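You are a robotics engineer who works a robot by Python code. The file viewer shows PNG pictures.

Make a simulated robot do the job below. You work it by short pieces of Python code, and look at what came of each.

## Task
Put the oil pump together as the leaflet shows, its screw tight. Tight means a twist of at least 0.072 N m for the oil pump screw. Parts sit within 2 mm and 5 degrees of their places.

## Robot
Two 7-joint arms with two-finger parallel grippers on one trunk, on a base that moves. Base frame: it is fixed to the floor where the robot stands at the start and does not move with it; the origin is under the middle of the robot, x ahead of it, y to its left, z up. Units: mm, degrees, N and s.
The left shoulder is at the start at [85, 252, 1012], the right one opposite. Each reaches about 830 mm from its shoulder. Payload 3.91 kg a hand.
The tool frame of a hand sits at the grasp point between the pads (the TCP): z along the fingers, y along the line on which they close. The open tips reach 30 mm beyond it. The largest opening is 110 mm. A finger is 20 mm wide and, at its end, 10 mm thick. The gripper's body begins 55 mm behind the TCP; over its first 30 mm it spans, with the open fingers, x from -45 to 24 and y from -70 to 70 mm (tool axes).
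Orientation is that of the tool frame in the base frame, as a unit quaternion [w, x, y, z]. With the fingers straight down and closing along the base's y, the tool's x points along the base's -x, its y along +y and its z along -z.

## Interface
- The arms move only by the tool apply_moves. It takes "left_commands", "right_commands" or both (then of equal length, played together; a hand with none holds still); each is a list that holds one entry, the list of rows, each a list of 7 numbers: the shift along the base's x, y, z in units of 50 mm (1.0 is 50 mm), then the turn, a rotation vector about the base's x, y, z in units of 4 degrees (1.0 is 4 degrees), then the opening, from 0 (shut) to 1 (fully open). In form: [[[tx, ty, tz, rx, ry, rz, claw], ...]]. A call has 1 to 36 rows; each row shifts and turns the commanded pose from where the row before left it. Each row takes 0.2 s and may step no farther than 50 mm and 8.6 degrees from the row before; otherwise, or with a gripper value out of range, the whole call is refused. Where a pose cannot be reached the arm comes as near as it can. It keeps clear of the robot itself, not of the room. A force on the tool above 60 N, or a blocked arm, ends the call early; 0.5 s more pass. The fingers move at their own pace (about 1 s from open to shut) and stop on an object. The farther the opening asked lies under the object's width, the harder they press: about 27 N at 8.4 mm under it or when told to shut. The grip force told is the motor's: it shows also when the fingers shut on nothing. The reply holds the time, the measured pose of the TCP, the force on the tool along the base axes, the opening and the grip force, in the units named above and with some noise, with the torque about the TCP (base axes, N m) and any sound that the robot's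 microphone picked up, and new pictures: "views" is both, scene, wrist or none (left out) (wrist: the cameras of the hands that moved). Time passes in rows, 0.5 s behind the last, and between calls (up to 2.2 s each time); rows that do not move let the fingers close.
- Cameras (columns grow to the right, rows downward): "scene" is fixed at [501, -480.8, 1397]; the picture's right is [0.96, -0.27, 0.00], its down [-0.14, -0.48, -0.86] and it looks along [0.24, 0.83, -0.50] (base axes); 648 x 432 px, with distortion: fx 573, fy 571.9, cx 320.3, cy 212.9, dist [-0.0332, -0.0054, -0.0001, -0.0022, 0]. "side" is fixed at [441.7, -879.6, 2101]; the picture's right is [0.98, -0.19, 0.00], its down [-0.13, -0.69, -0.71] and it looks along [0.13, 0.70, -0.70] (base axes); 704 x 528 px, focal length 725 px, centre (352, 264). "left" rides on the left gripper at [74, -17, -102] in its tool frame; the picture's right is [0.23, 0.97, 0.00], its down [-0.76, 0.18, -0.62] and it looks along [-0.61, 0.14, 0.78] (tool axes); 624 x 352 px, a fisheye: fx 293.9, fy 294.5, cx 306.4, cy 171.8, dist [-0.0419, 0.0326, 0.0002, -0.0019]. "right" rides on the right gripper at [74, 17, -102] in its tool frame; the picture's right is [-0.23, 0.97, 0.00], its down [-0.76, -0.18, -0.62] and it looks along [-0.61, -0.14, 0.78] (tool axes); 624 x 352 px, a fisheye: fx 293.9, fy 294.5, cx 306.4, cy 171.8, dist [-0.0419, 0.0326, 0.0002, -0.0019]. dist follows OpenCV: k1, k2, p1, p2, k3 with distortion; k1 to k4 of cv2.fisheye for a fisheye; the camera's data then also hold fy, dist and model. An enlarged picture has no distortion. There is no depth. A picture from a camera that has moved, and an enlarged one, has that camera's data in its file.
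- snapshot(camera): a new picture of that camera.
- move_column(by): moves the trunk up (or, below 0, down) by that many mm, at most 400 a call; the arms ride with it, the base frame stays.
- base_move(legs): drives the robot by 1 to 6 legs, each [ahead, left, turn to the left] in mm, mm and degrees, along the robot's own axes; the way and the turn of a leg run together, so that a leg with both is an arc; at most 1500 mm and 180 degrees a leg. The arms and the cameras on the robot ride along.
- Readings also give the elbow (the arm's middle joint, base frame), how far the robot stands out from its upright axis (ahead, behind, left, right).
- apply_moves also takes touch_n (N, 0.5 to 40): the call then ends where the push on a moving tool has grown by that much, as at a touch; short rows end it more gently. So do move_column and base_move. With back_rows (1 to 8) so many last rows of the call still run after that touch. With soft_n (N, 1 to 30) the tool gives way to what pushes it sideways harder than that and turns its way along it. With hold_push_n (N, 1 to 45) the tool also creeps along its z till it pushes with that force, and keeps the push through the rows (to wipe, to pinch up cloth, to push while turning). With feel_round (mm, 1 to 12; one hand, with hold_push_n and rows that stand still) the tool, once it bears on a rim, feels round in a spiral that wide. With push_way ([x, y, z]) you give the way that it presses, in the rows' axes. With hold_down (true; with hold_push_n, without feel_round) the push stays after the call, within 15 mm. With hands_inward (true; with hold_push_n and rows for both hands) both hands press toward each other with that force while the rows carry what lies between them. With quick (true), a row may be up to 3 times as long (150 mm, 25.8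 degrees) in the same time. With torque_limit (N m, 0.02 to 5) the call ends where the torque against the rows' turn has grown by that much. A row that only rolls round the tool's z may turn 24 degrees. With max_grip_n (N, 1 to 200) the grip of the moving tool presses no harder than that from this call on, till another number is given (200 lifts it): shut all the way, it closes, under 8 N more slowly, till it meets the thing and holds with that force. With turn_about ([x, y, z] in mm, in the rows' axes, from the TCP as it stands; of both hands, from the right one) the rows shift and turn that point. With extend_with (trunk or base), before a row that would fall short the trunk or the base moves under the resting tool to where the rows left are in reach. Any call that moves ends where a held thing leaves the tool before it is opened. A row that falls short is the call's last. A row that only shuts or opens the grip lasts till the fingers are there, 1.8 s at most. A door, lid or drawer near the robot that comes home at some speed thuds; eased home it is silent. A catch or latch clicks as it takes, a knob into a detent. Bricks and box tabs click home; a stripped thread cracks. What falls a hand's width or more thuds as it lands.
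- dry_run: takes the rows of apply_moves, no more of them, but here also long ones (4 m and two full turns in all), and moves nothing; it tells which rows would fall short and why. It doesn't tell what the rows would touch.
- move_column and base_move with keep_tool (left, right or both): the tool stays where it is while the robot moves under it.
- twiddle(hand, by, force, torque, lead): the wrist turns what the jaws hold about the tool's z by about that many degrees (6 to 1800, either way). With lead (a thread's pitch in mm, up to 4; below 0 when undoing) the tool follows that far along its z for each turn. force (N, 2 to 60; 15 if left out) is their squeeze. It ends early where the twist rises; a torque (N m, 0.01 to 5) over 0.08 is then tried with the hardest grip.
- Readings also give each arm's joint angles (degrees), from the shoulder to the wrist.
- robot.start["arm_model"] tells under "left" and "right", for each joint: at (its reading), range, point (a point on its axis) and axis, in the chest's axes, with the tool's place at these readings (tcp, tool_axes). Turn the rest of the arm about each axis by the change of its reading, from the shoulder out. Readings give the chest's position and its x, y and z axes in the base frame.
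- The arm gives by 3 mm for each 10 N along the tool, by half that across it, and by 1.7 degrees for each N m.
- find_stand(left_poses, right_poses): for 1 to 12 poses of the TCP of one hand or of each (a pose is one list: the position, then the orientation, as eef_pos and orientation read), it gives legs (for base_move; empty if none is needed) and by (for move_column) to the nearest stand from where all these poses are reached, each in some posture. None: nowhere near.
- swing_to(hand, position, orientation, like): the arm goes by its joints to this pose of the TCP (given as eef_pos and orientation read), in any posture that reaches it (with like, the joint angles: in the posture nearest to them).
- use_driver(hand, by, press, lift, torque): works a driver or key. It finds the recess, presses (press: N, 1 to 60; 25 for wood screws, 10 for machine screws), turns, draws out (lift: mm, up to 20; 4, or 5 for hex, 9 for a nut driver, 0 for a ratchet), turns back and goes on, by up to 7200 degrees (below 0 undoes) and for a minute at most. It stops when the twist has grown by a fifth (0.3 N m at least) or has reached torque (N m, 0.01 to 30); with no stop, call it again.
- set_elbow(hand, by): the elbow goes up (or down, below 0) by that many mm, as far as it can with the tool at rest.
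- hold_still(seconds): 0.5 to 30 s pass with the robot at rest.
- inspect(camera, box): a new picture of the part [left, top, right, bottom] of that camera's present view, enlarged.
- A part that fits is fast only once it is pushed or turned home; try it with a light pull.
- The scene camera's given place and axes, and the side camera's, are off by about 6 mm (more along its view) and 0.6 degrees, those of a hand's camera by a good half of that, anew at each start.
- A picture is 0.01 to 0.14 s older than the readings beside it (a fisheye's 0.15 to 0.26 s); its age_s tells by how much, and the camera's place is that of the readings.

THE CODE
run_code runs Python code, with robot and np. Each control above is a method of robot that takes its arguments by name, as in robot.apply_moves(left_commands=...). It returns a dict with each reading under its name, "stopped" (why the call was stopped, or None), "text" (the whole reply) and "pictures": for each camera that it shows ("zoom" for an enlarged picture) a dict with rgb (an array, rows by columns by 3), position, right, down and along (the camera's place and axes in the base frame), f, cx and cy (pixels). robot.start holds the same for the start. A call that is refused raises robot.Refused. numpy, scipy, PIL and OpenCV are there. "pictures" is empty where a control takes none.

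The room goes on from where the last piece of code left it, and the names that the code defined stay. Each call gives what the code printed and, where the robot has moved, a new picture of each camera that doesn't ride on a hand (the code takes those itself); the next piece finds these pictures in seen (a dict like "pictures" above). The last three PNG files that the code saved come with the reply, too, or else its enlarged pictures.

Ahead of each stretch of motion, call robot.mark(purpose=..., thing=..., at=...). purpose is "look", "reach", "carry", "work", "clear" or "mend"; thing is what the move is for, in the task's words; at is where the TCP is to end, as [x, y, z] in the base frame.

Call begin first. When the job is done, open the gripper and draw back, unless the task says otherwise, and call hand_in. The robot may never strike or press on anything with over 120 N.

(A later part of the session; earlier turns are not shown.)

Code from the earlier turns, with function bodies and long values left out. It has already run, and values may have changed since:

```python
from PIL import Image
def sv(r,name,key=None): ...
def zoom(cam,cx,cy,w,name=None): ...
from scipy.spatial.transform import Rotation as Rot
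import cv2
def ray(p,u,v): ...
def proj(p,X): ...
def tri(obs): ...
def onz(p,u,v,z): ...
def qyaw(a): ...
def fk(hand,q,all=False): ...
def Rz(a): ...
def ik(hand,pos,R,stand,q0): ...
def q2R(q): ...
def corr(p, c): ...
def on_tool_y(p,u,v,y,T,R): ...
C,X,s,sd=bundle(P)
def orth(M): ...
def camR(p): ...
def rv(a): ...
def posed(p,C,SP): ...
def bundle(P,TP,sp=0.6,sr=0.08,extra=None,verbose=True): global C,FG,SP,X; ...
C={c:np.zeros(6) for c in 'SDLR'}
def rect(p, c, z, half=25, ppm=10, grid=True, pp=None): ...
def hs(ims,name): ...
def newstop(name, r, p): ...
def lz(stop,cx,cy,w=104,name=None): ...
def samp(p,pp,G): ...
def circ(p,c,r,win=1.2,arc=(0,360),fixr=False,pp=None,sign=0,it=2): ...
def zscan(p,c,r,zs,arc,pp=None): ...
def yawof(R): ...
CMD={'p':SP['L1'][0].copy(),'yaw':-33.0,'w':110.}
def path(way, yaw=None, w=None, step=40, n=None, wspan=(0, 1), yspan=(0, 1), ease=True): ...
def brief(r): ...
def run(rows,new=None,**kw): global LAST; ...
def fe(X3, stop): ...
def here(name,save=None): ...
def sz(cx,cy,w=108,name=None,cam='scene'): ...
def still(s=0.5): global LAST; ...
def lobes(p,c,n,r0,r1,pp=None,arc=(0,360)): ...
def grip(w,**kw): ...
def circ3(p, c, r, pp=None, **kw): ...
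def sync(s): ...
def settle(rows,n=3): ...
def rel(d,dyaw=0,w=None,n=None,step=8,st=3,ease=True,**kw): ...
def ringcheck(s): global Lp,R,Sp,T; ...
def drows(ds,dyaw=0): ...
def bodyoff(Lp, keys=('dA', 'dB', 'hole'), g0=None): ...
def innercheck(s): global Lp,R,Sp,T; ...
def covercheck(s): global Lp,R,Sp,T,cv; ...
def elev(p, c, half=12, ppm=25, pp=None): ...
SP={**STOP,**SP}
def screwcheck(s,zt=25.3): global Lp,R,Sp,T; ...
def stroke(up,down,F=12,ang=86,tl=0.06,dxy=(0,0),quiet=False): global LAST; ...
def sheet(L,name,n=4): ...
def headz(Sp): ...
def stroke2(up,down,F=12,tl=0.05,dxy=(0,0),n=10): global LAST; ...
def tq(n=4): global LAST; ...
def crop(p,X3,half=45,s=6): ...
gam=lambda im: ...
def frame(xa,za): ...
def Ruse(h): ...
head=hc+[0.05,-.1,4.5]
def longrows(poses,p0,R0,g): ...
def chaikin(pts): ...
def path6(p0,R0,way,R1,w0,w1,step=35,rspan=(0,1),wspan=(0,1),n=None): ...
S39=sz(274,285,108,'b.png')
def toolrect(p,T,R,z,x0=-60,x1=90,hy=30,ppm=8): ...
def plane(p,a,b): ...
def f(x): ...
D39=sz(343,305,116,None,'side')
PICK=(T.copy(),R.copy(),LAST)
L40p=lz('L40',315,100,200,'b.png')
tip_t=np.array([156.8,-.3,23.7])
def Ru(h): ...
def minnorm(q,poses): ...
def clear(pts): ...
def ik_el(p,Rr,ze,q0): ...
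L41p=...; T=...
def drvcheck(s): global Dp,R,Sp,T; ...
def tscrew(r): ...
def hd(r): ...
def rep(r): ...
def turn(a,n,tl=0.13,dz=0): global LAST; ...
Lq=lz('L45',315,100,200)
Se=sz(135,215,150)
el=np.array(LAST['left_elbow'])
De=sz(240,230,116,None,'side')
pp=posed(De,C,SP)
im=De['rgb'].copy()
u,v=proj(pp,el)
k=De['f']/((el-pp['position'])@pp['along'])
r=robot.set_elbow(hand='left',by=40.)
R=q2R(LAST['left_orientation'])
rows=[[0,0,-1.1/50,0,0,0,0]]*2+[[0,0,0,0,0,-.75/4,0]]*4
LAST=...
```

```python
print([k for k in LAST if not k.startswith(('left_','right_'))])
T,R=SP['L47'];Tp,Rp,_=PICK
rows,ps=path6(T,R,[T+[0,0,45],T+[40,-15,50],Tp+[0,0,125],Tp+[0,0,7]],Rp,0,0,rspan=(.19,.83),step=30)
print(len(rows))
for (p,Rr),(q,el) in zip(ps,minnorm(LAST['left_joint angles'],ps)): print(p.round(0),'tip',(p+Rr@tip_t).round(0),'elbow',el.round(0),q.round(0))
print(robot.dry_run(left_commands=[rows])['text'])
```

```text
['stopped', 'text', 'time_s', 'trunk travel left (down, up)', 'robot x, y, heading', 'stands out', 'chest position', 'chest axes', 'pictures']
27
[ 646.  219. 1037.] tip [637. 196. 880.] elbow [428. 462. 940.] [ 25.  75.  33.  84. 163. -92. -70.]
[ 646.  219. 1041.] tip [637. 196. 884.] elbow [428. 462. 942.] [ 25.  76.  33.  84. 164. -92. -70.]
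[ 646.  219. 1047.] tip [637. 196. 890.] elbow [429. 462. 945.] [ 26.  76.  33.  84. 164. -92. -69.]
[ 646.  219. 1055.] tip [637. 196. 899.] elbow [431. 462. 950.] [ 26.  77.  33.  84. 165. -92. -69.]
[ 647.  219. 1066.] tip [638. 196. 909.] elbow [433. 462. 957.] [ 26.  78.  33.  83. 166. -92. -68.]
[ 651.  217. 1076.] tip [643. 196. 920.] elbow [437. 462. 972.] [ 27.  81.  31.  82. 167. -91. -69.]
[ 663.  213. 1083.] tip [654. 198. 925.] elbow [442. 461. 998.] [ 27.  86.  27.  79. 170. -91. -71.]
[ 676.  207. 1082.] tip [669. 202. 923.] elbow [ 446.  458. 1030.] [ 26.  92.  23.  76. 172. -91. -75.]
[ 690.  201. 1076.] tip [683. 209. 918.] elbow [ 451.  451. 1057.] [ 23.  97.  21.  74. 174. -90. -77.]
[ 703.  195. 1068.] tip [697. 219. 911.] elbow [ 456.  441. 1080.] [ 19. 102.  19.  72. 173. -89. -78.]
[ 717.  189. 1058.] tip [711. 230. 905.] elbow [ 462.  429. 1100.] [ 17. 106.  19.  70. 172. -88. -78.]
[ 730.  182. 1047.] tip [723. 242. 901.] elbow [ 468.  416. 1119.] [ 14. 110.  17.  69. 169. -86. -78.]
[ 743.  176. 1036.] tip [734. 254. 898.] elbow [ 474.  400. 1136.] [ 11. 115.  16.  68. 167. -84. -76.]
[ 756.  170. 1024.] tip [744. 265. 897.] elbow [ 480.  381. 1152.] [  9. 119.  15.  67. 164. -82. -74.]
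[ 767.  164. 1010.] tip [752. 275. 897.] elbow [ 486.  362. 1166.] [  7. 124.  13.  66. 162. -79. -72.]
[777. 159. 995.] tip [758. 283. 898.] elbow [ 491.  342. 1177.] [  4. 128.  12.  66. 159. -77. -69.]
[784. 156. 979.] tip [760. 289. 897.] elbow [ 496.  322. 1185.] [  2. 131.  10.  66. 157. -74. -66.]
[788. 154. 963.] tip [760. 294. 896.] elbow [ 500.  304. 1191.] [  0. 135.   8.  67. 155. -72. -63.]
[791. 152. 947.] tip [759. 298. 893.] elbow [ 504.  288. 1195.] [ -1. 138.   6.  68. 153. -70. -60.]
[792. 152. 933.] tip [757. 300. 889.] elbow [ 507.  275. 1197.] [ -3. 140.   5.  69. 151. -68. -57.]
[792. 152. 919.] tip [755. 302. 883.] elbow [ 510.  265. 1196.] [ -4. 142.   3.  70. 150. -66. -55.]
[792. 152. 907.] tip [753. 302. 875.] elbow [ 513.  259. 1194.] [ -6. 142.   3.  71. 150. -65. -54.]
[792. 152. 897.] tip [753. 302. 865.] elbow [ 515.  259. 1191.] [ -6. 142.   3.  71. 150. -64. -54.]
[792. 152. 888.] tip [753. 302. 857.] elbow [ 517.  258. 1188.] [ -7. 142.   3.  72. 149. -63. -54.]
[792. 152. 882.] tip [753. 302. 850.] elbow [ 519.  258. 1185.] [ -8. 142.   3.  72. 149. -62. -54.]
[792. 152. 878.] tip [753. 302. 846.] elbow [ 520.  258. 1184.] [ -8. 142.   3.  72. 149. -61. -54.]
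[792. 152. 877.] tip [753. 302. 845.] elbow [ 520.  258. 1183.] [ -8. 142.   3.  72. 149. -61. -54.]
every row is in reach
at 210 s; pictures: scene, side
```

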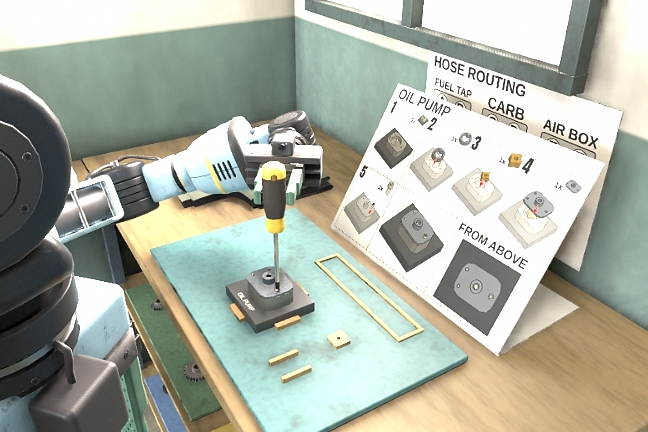

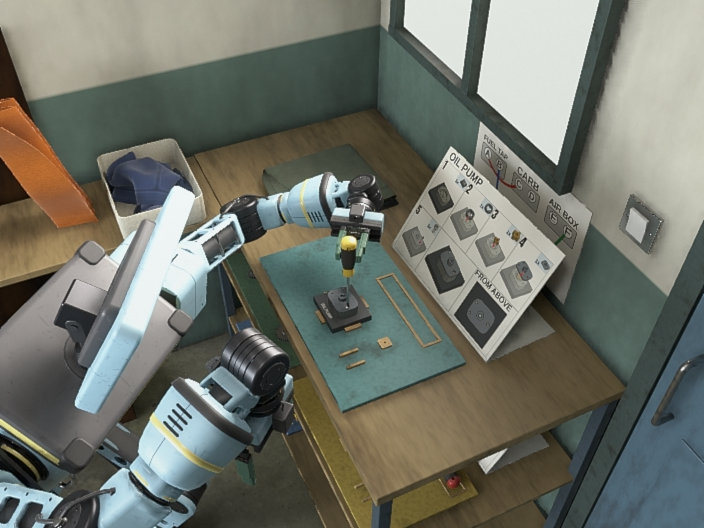

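```python
T,R=SP['L47'];tipw=T+R@tip_t;R1=Rz(2.5)@R;T1=tipw-R1@tip_t
first=[[float((T1-T)[0]/50),float((T1-T)[1]/50),1.4/50,0,0,2.5/4,0]]
rows,ps=path6(T1,R1,[T1+[0,0,45],T1+[40,-15,50],Tp+[0,0,125],Tp+[0,0,8]],Rp,0,0,rspan=(.19,.83),step=30)
robot.mark(purpose='carry',thing='screwdriver',at=list(map(float,Tp)))
r=run(settle(first+rows,3),{'p':ps[-1][0]});print(r['left_elbow'])
here('L48');T,R=SP['L48'];print(T-Tp,np.degrees(Rot.from_matrix(R@Rp.T).as_rotvec()),T+R@tip_t-X['tip'])
Lq=lz('L48',315,100,200)
Image.fromarray(np.vstack([toolrect(L40p,*SP['L40'],22.7),toolrect(Lq,T,R,22.7)])).save('a.png')
S48=sz(274,285,108,'b.png');D48=sz(343,305,116,None,'side')
hs([rect(p,head,head[2],8,20) for p in (S39,S48,D39,D48)],'c.png')
```

```text
t 215.9 stop None pos [789.8, 151.3, 875.9] cmd [792.01 151.77 877.59] yaw -76.21 tilt [ 1.28 -2.46] F [-0.3, 0.3, -0.1] T [-0.04, 0.0, 0.03] w 32.9 g 27.1
   q [109.4, 60.7, -55.3, 72.9, 77.1, -104.9, -35.1] chest [89.2, -5.6, 1025.9] fk [791.76 150.59 876.96] [-273.0, 241.0]
   >> left_mean force: [-0.02, 0.1, -0.78]
   >> right_mean force: [0.43, -0.07, -0.05]
   >> left joints allow a turn about the tool's z of: [130.0, -210.0]
[547.8, 328.4, 978.7]
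L48 [789.8, 151.3, 875.9] [790.25 152.41 875.56] [ 0.01 -0.1  -0.05]
[-1.99  0.08  6.14] [ 0.23 -0.29 -0.52] [-0.4   0.38  6.9 ]
at 216 s; pictures: scene, side, a.png, b.png, c.png
```

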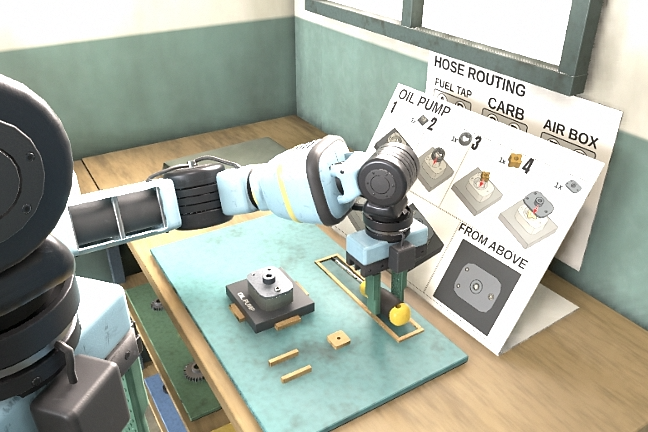

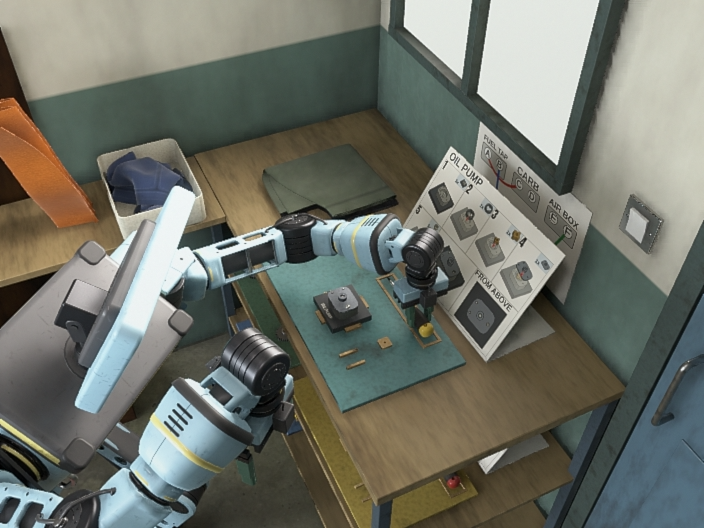

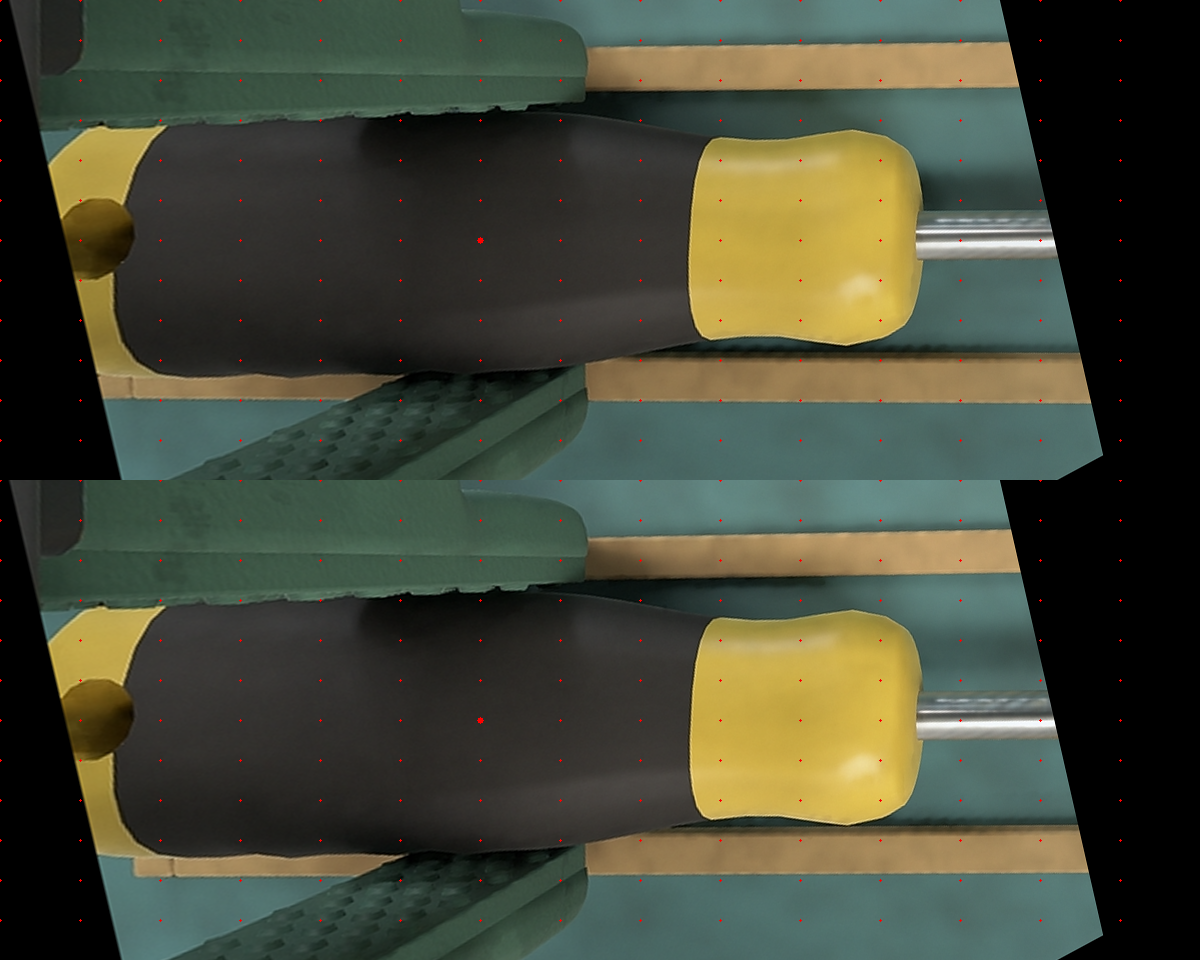

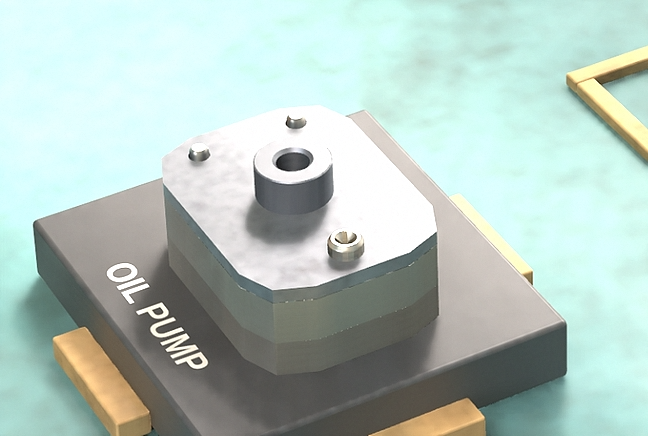

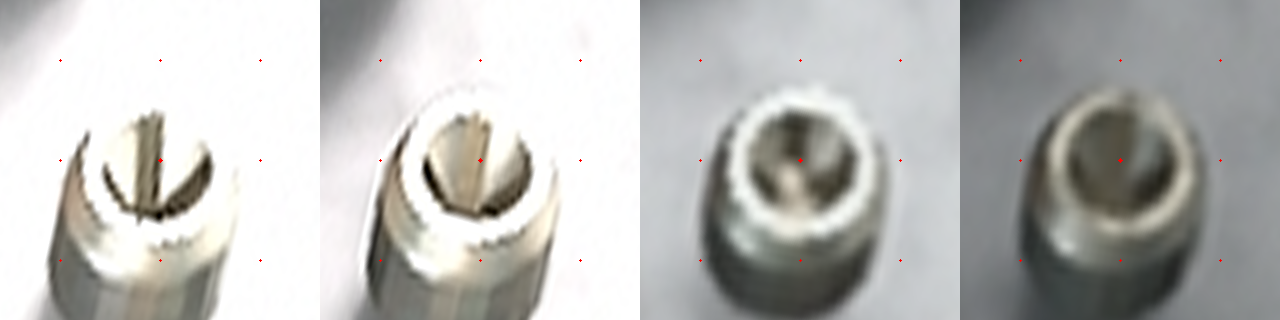

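```python
CMD['p']=SP['L48'][0].copy();CMD['w']=0
rows,new=drows([[1.3,.3,-2]]+[[0,0,-1.2]]*7,dyaw=.4)
r=run(rows,new,touch_n=2.5)
T=np.array(r['left_eef_pos']);R=q2R(r['left_orientation']);Te=np.array([700,90,1030.])
if T[2]<872.5:
    rows,ps=path6(T,R,[T+[0,0,90],Te],R,46,60,wspan=(.5,1),step=35)
    d=robot.dry_run(left_commands=[rows])['text'];print(d)
    if 'every row is in reach' in d:
        robot.mark(purpose='clear',thing='screwdriver',at=list(map(float,Te)))
        grip(46);r=run(rows,{'p':Te,'w':60});print(r['left_elbow'])
sv(robot.inspect(camera='scene',box=[210,200,440,400]),'a.png');Sf_=sz(268,288,108,'b.png');sv(robot.inspect(camera='side',box=[290,220,470,400]),'c.png')
```

```text
t 218.1 stop stopped in row 8 (left hand): the force on the tool changed by as much as was asked; the commanded pose now lies on the row's line, as far along as the tool got pos [792.4, 151.1, 868.4] cmd [791.32 152.15 865.33] yaw -75.63 tilt [ 1.29 -2.45] F [-0.2, -0.1, 1.0] T [-0.02, -0.02, 0.02] w 32.9 g 27.2
   q [108.7, 60.5, -55.3, 72.5, 76.8, -104.1, -34.8] chest [89.1, -5.6, 1025.9] fk [793.52 150.1  870.33] [-273.0, 241.0]
   >> left joints allow a turn about the tool's z of: [130.0, -210.0]
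   >> stopped in row 8 (left hand): the force on the tool changed by as much as was asked; the commanded pose now lies on the row's line, as far along as the tool got
every row is in reach
t 218.7 stop None pos [792.3, 151.0, 868.4] cmd [791.32 152.15 865.33] yaw -75.63 tilt [ 1.29 -2.45] F [-0.2, 0.8, -0.3] T [0.03, 0.0, -0.01] w 46.6 g 0.1
   q [108.7, 60.5, -55.3, 72.5, 76.8, -104.1, -34.8] chest [89.1, -5.6, 1025.9] fk [793.52 150.1  870.33] [-273.0, 241.0]
   >> left_mean force: [-0.21, -0.38, -0.2]
   >> right_mean force: [0.09, -0.13, -0.15]
   >> left joints allow a turn about the tool's z of: [130.0, -210.0]
t 221.0 stop None pos [699.7, 89.5, 1029.6] cmd [ 700.   90. 1030.] yaw -75.38 tilt [ 1.34 -2.2 ] F [0.3, -0.4, 0.4] T [-0.01, 0.02, 0.01] w 59.6 g 0.0
   q [145.5, 59.8, -82.9, 86.1, 99.2, -112.8, -13.3] chest [89.1, -5.6, 1025.8] fk [ 699.06   89.62 1031.13] [-273.0, 241.0]
   >> left joints allow a turn about the tool's z of: [150.0, -180.0]
[540.9, 325.2, 1086.7]
at 221 s; pictures: scene, side, a.png, b.png, c.png
```

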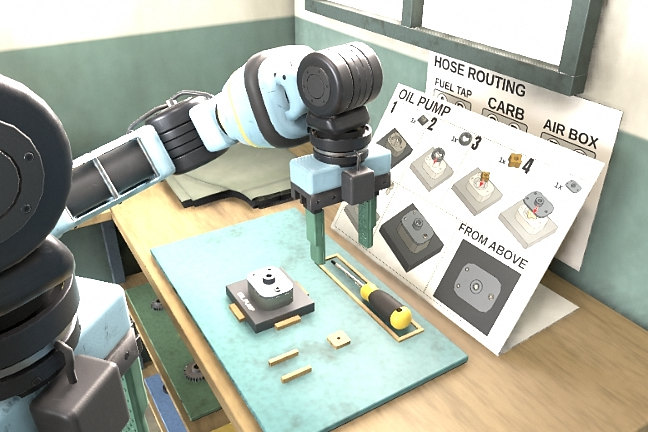

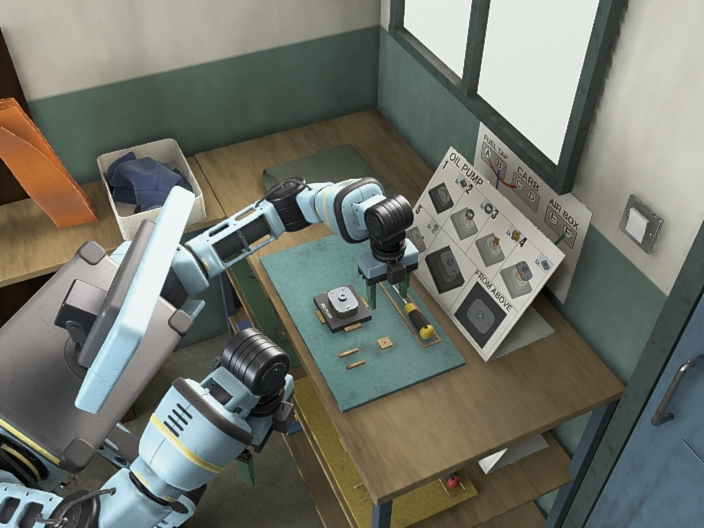

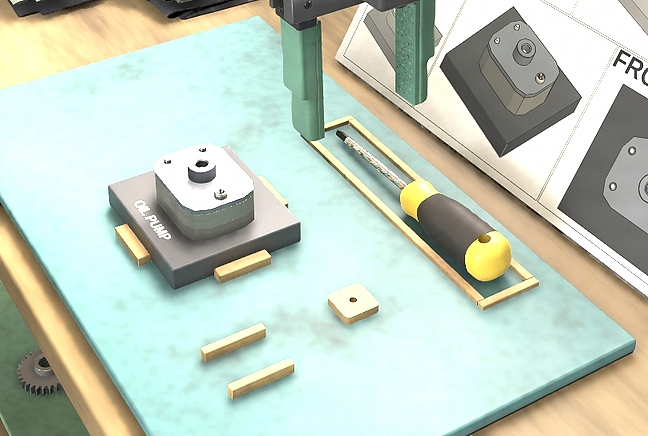

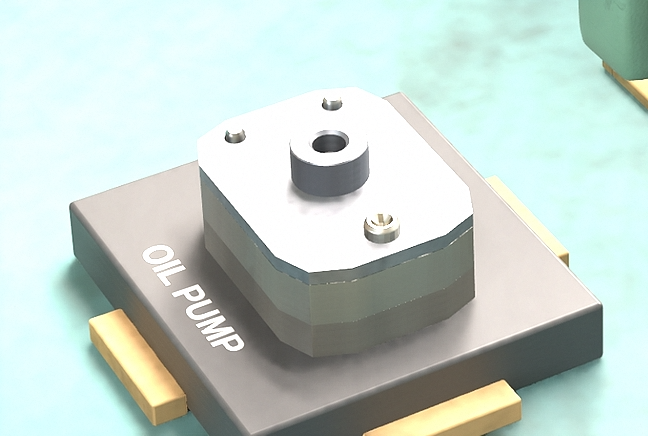

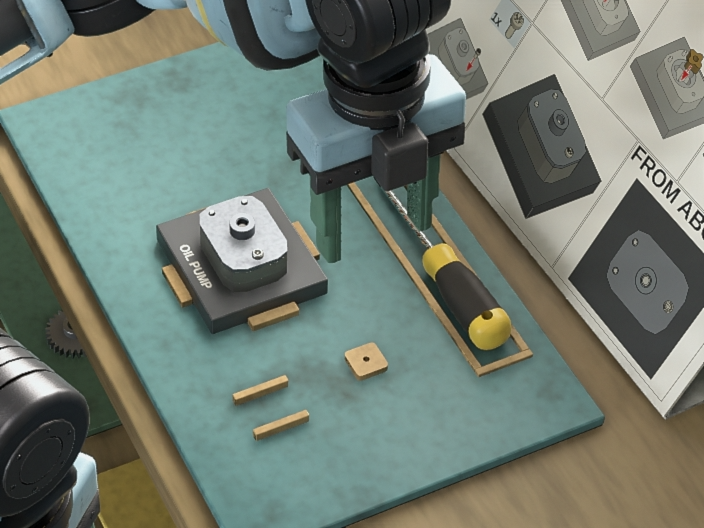

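Request:
hand_in()

```text
Handed in.
```

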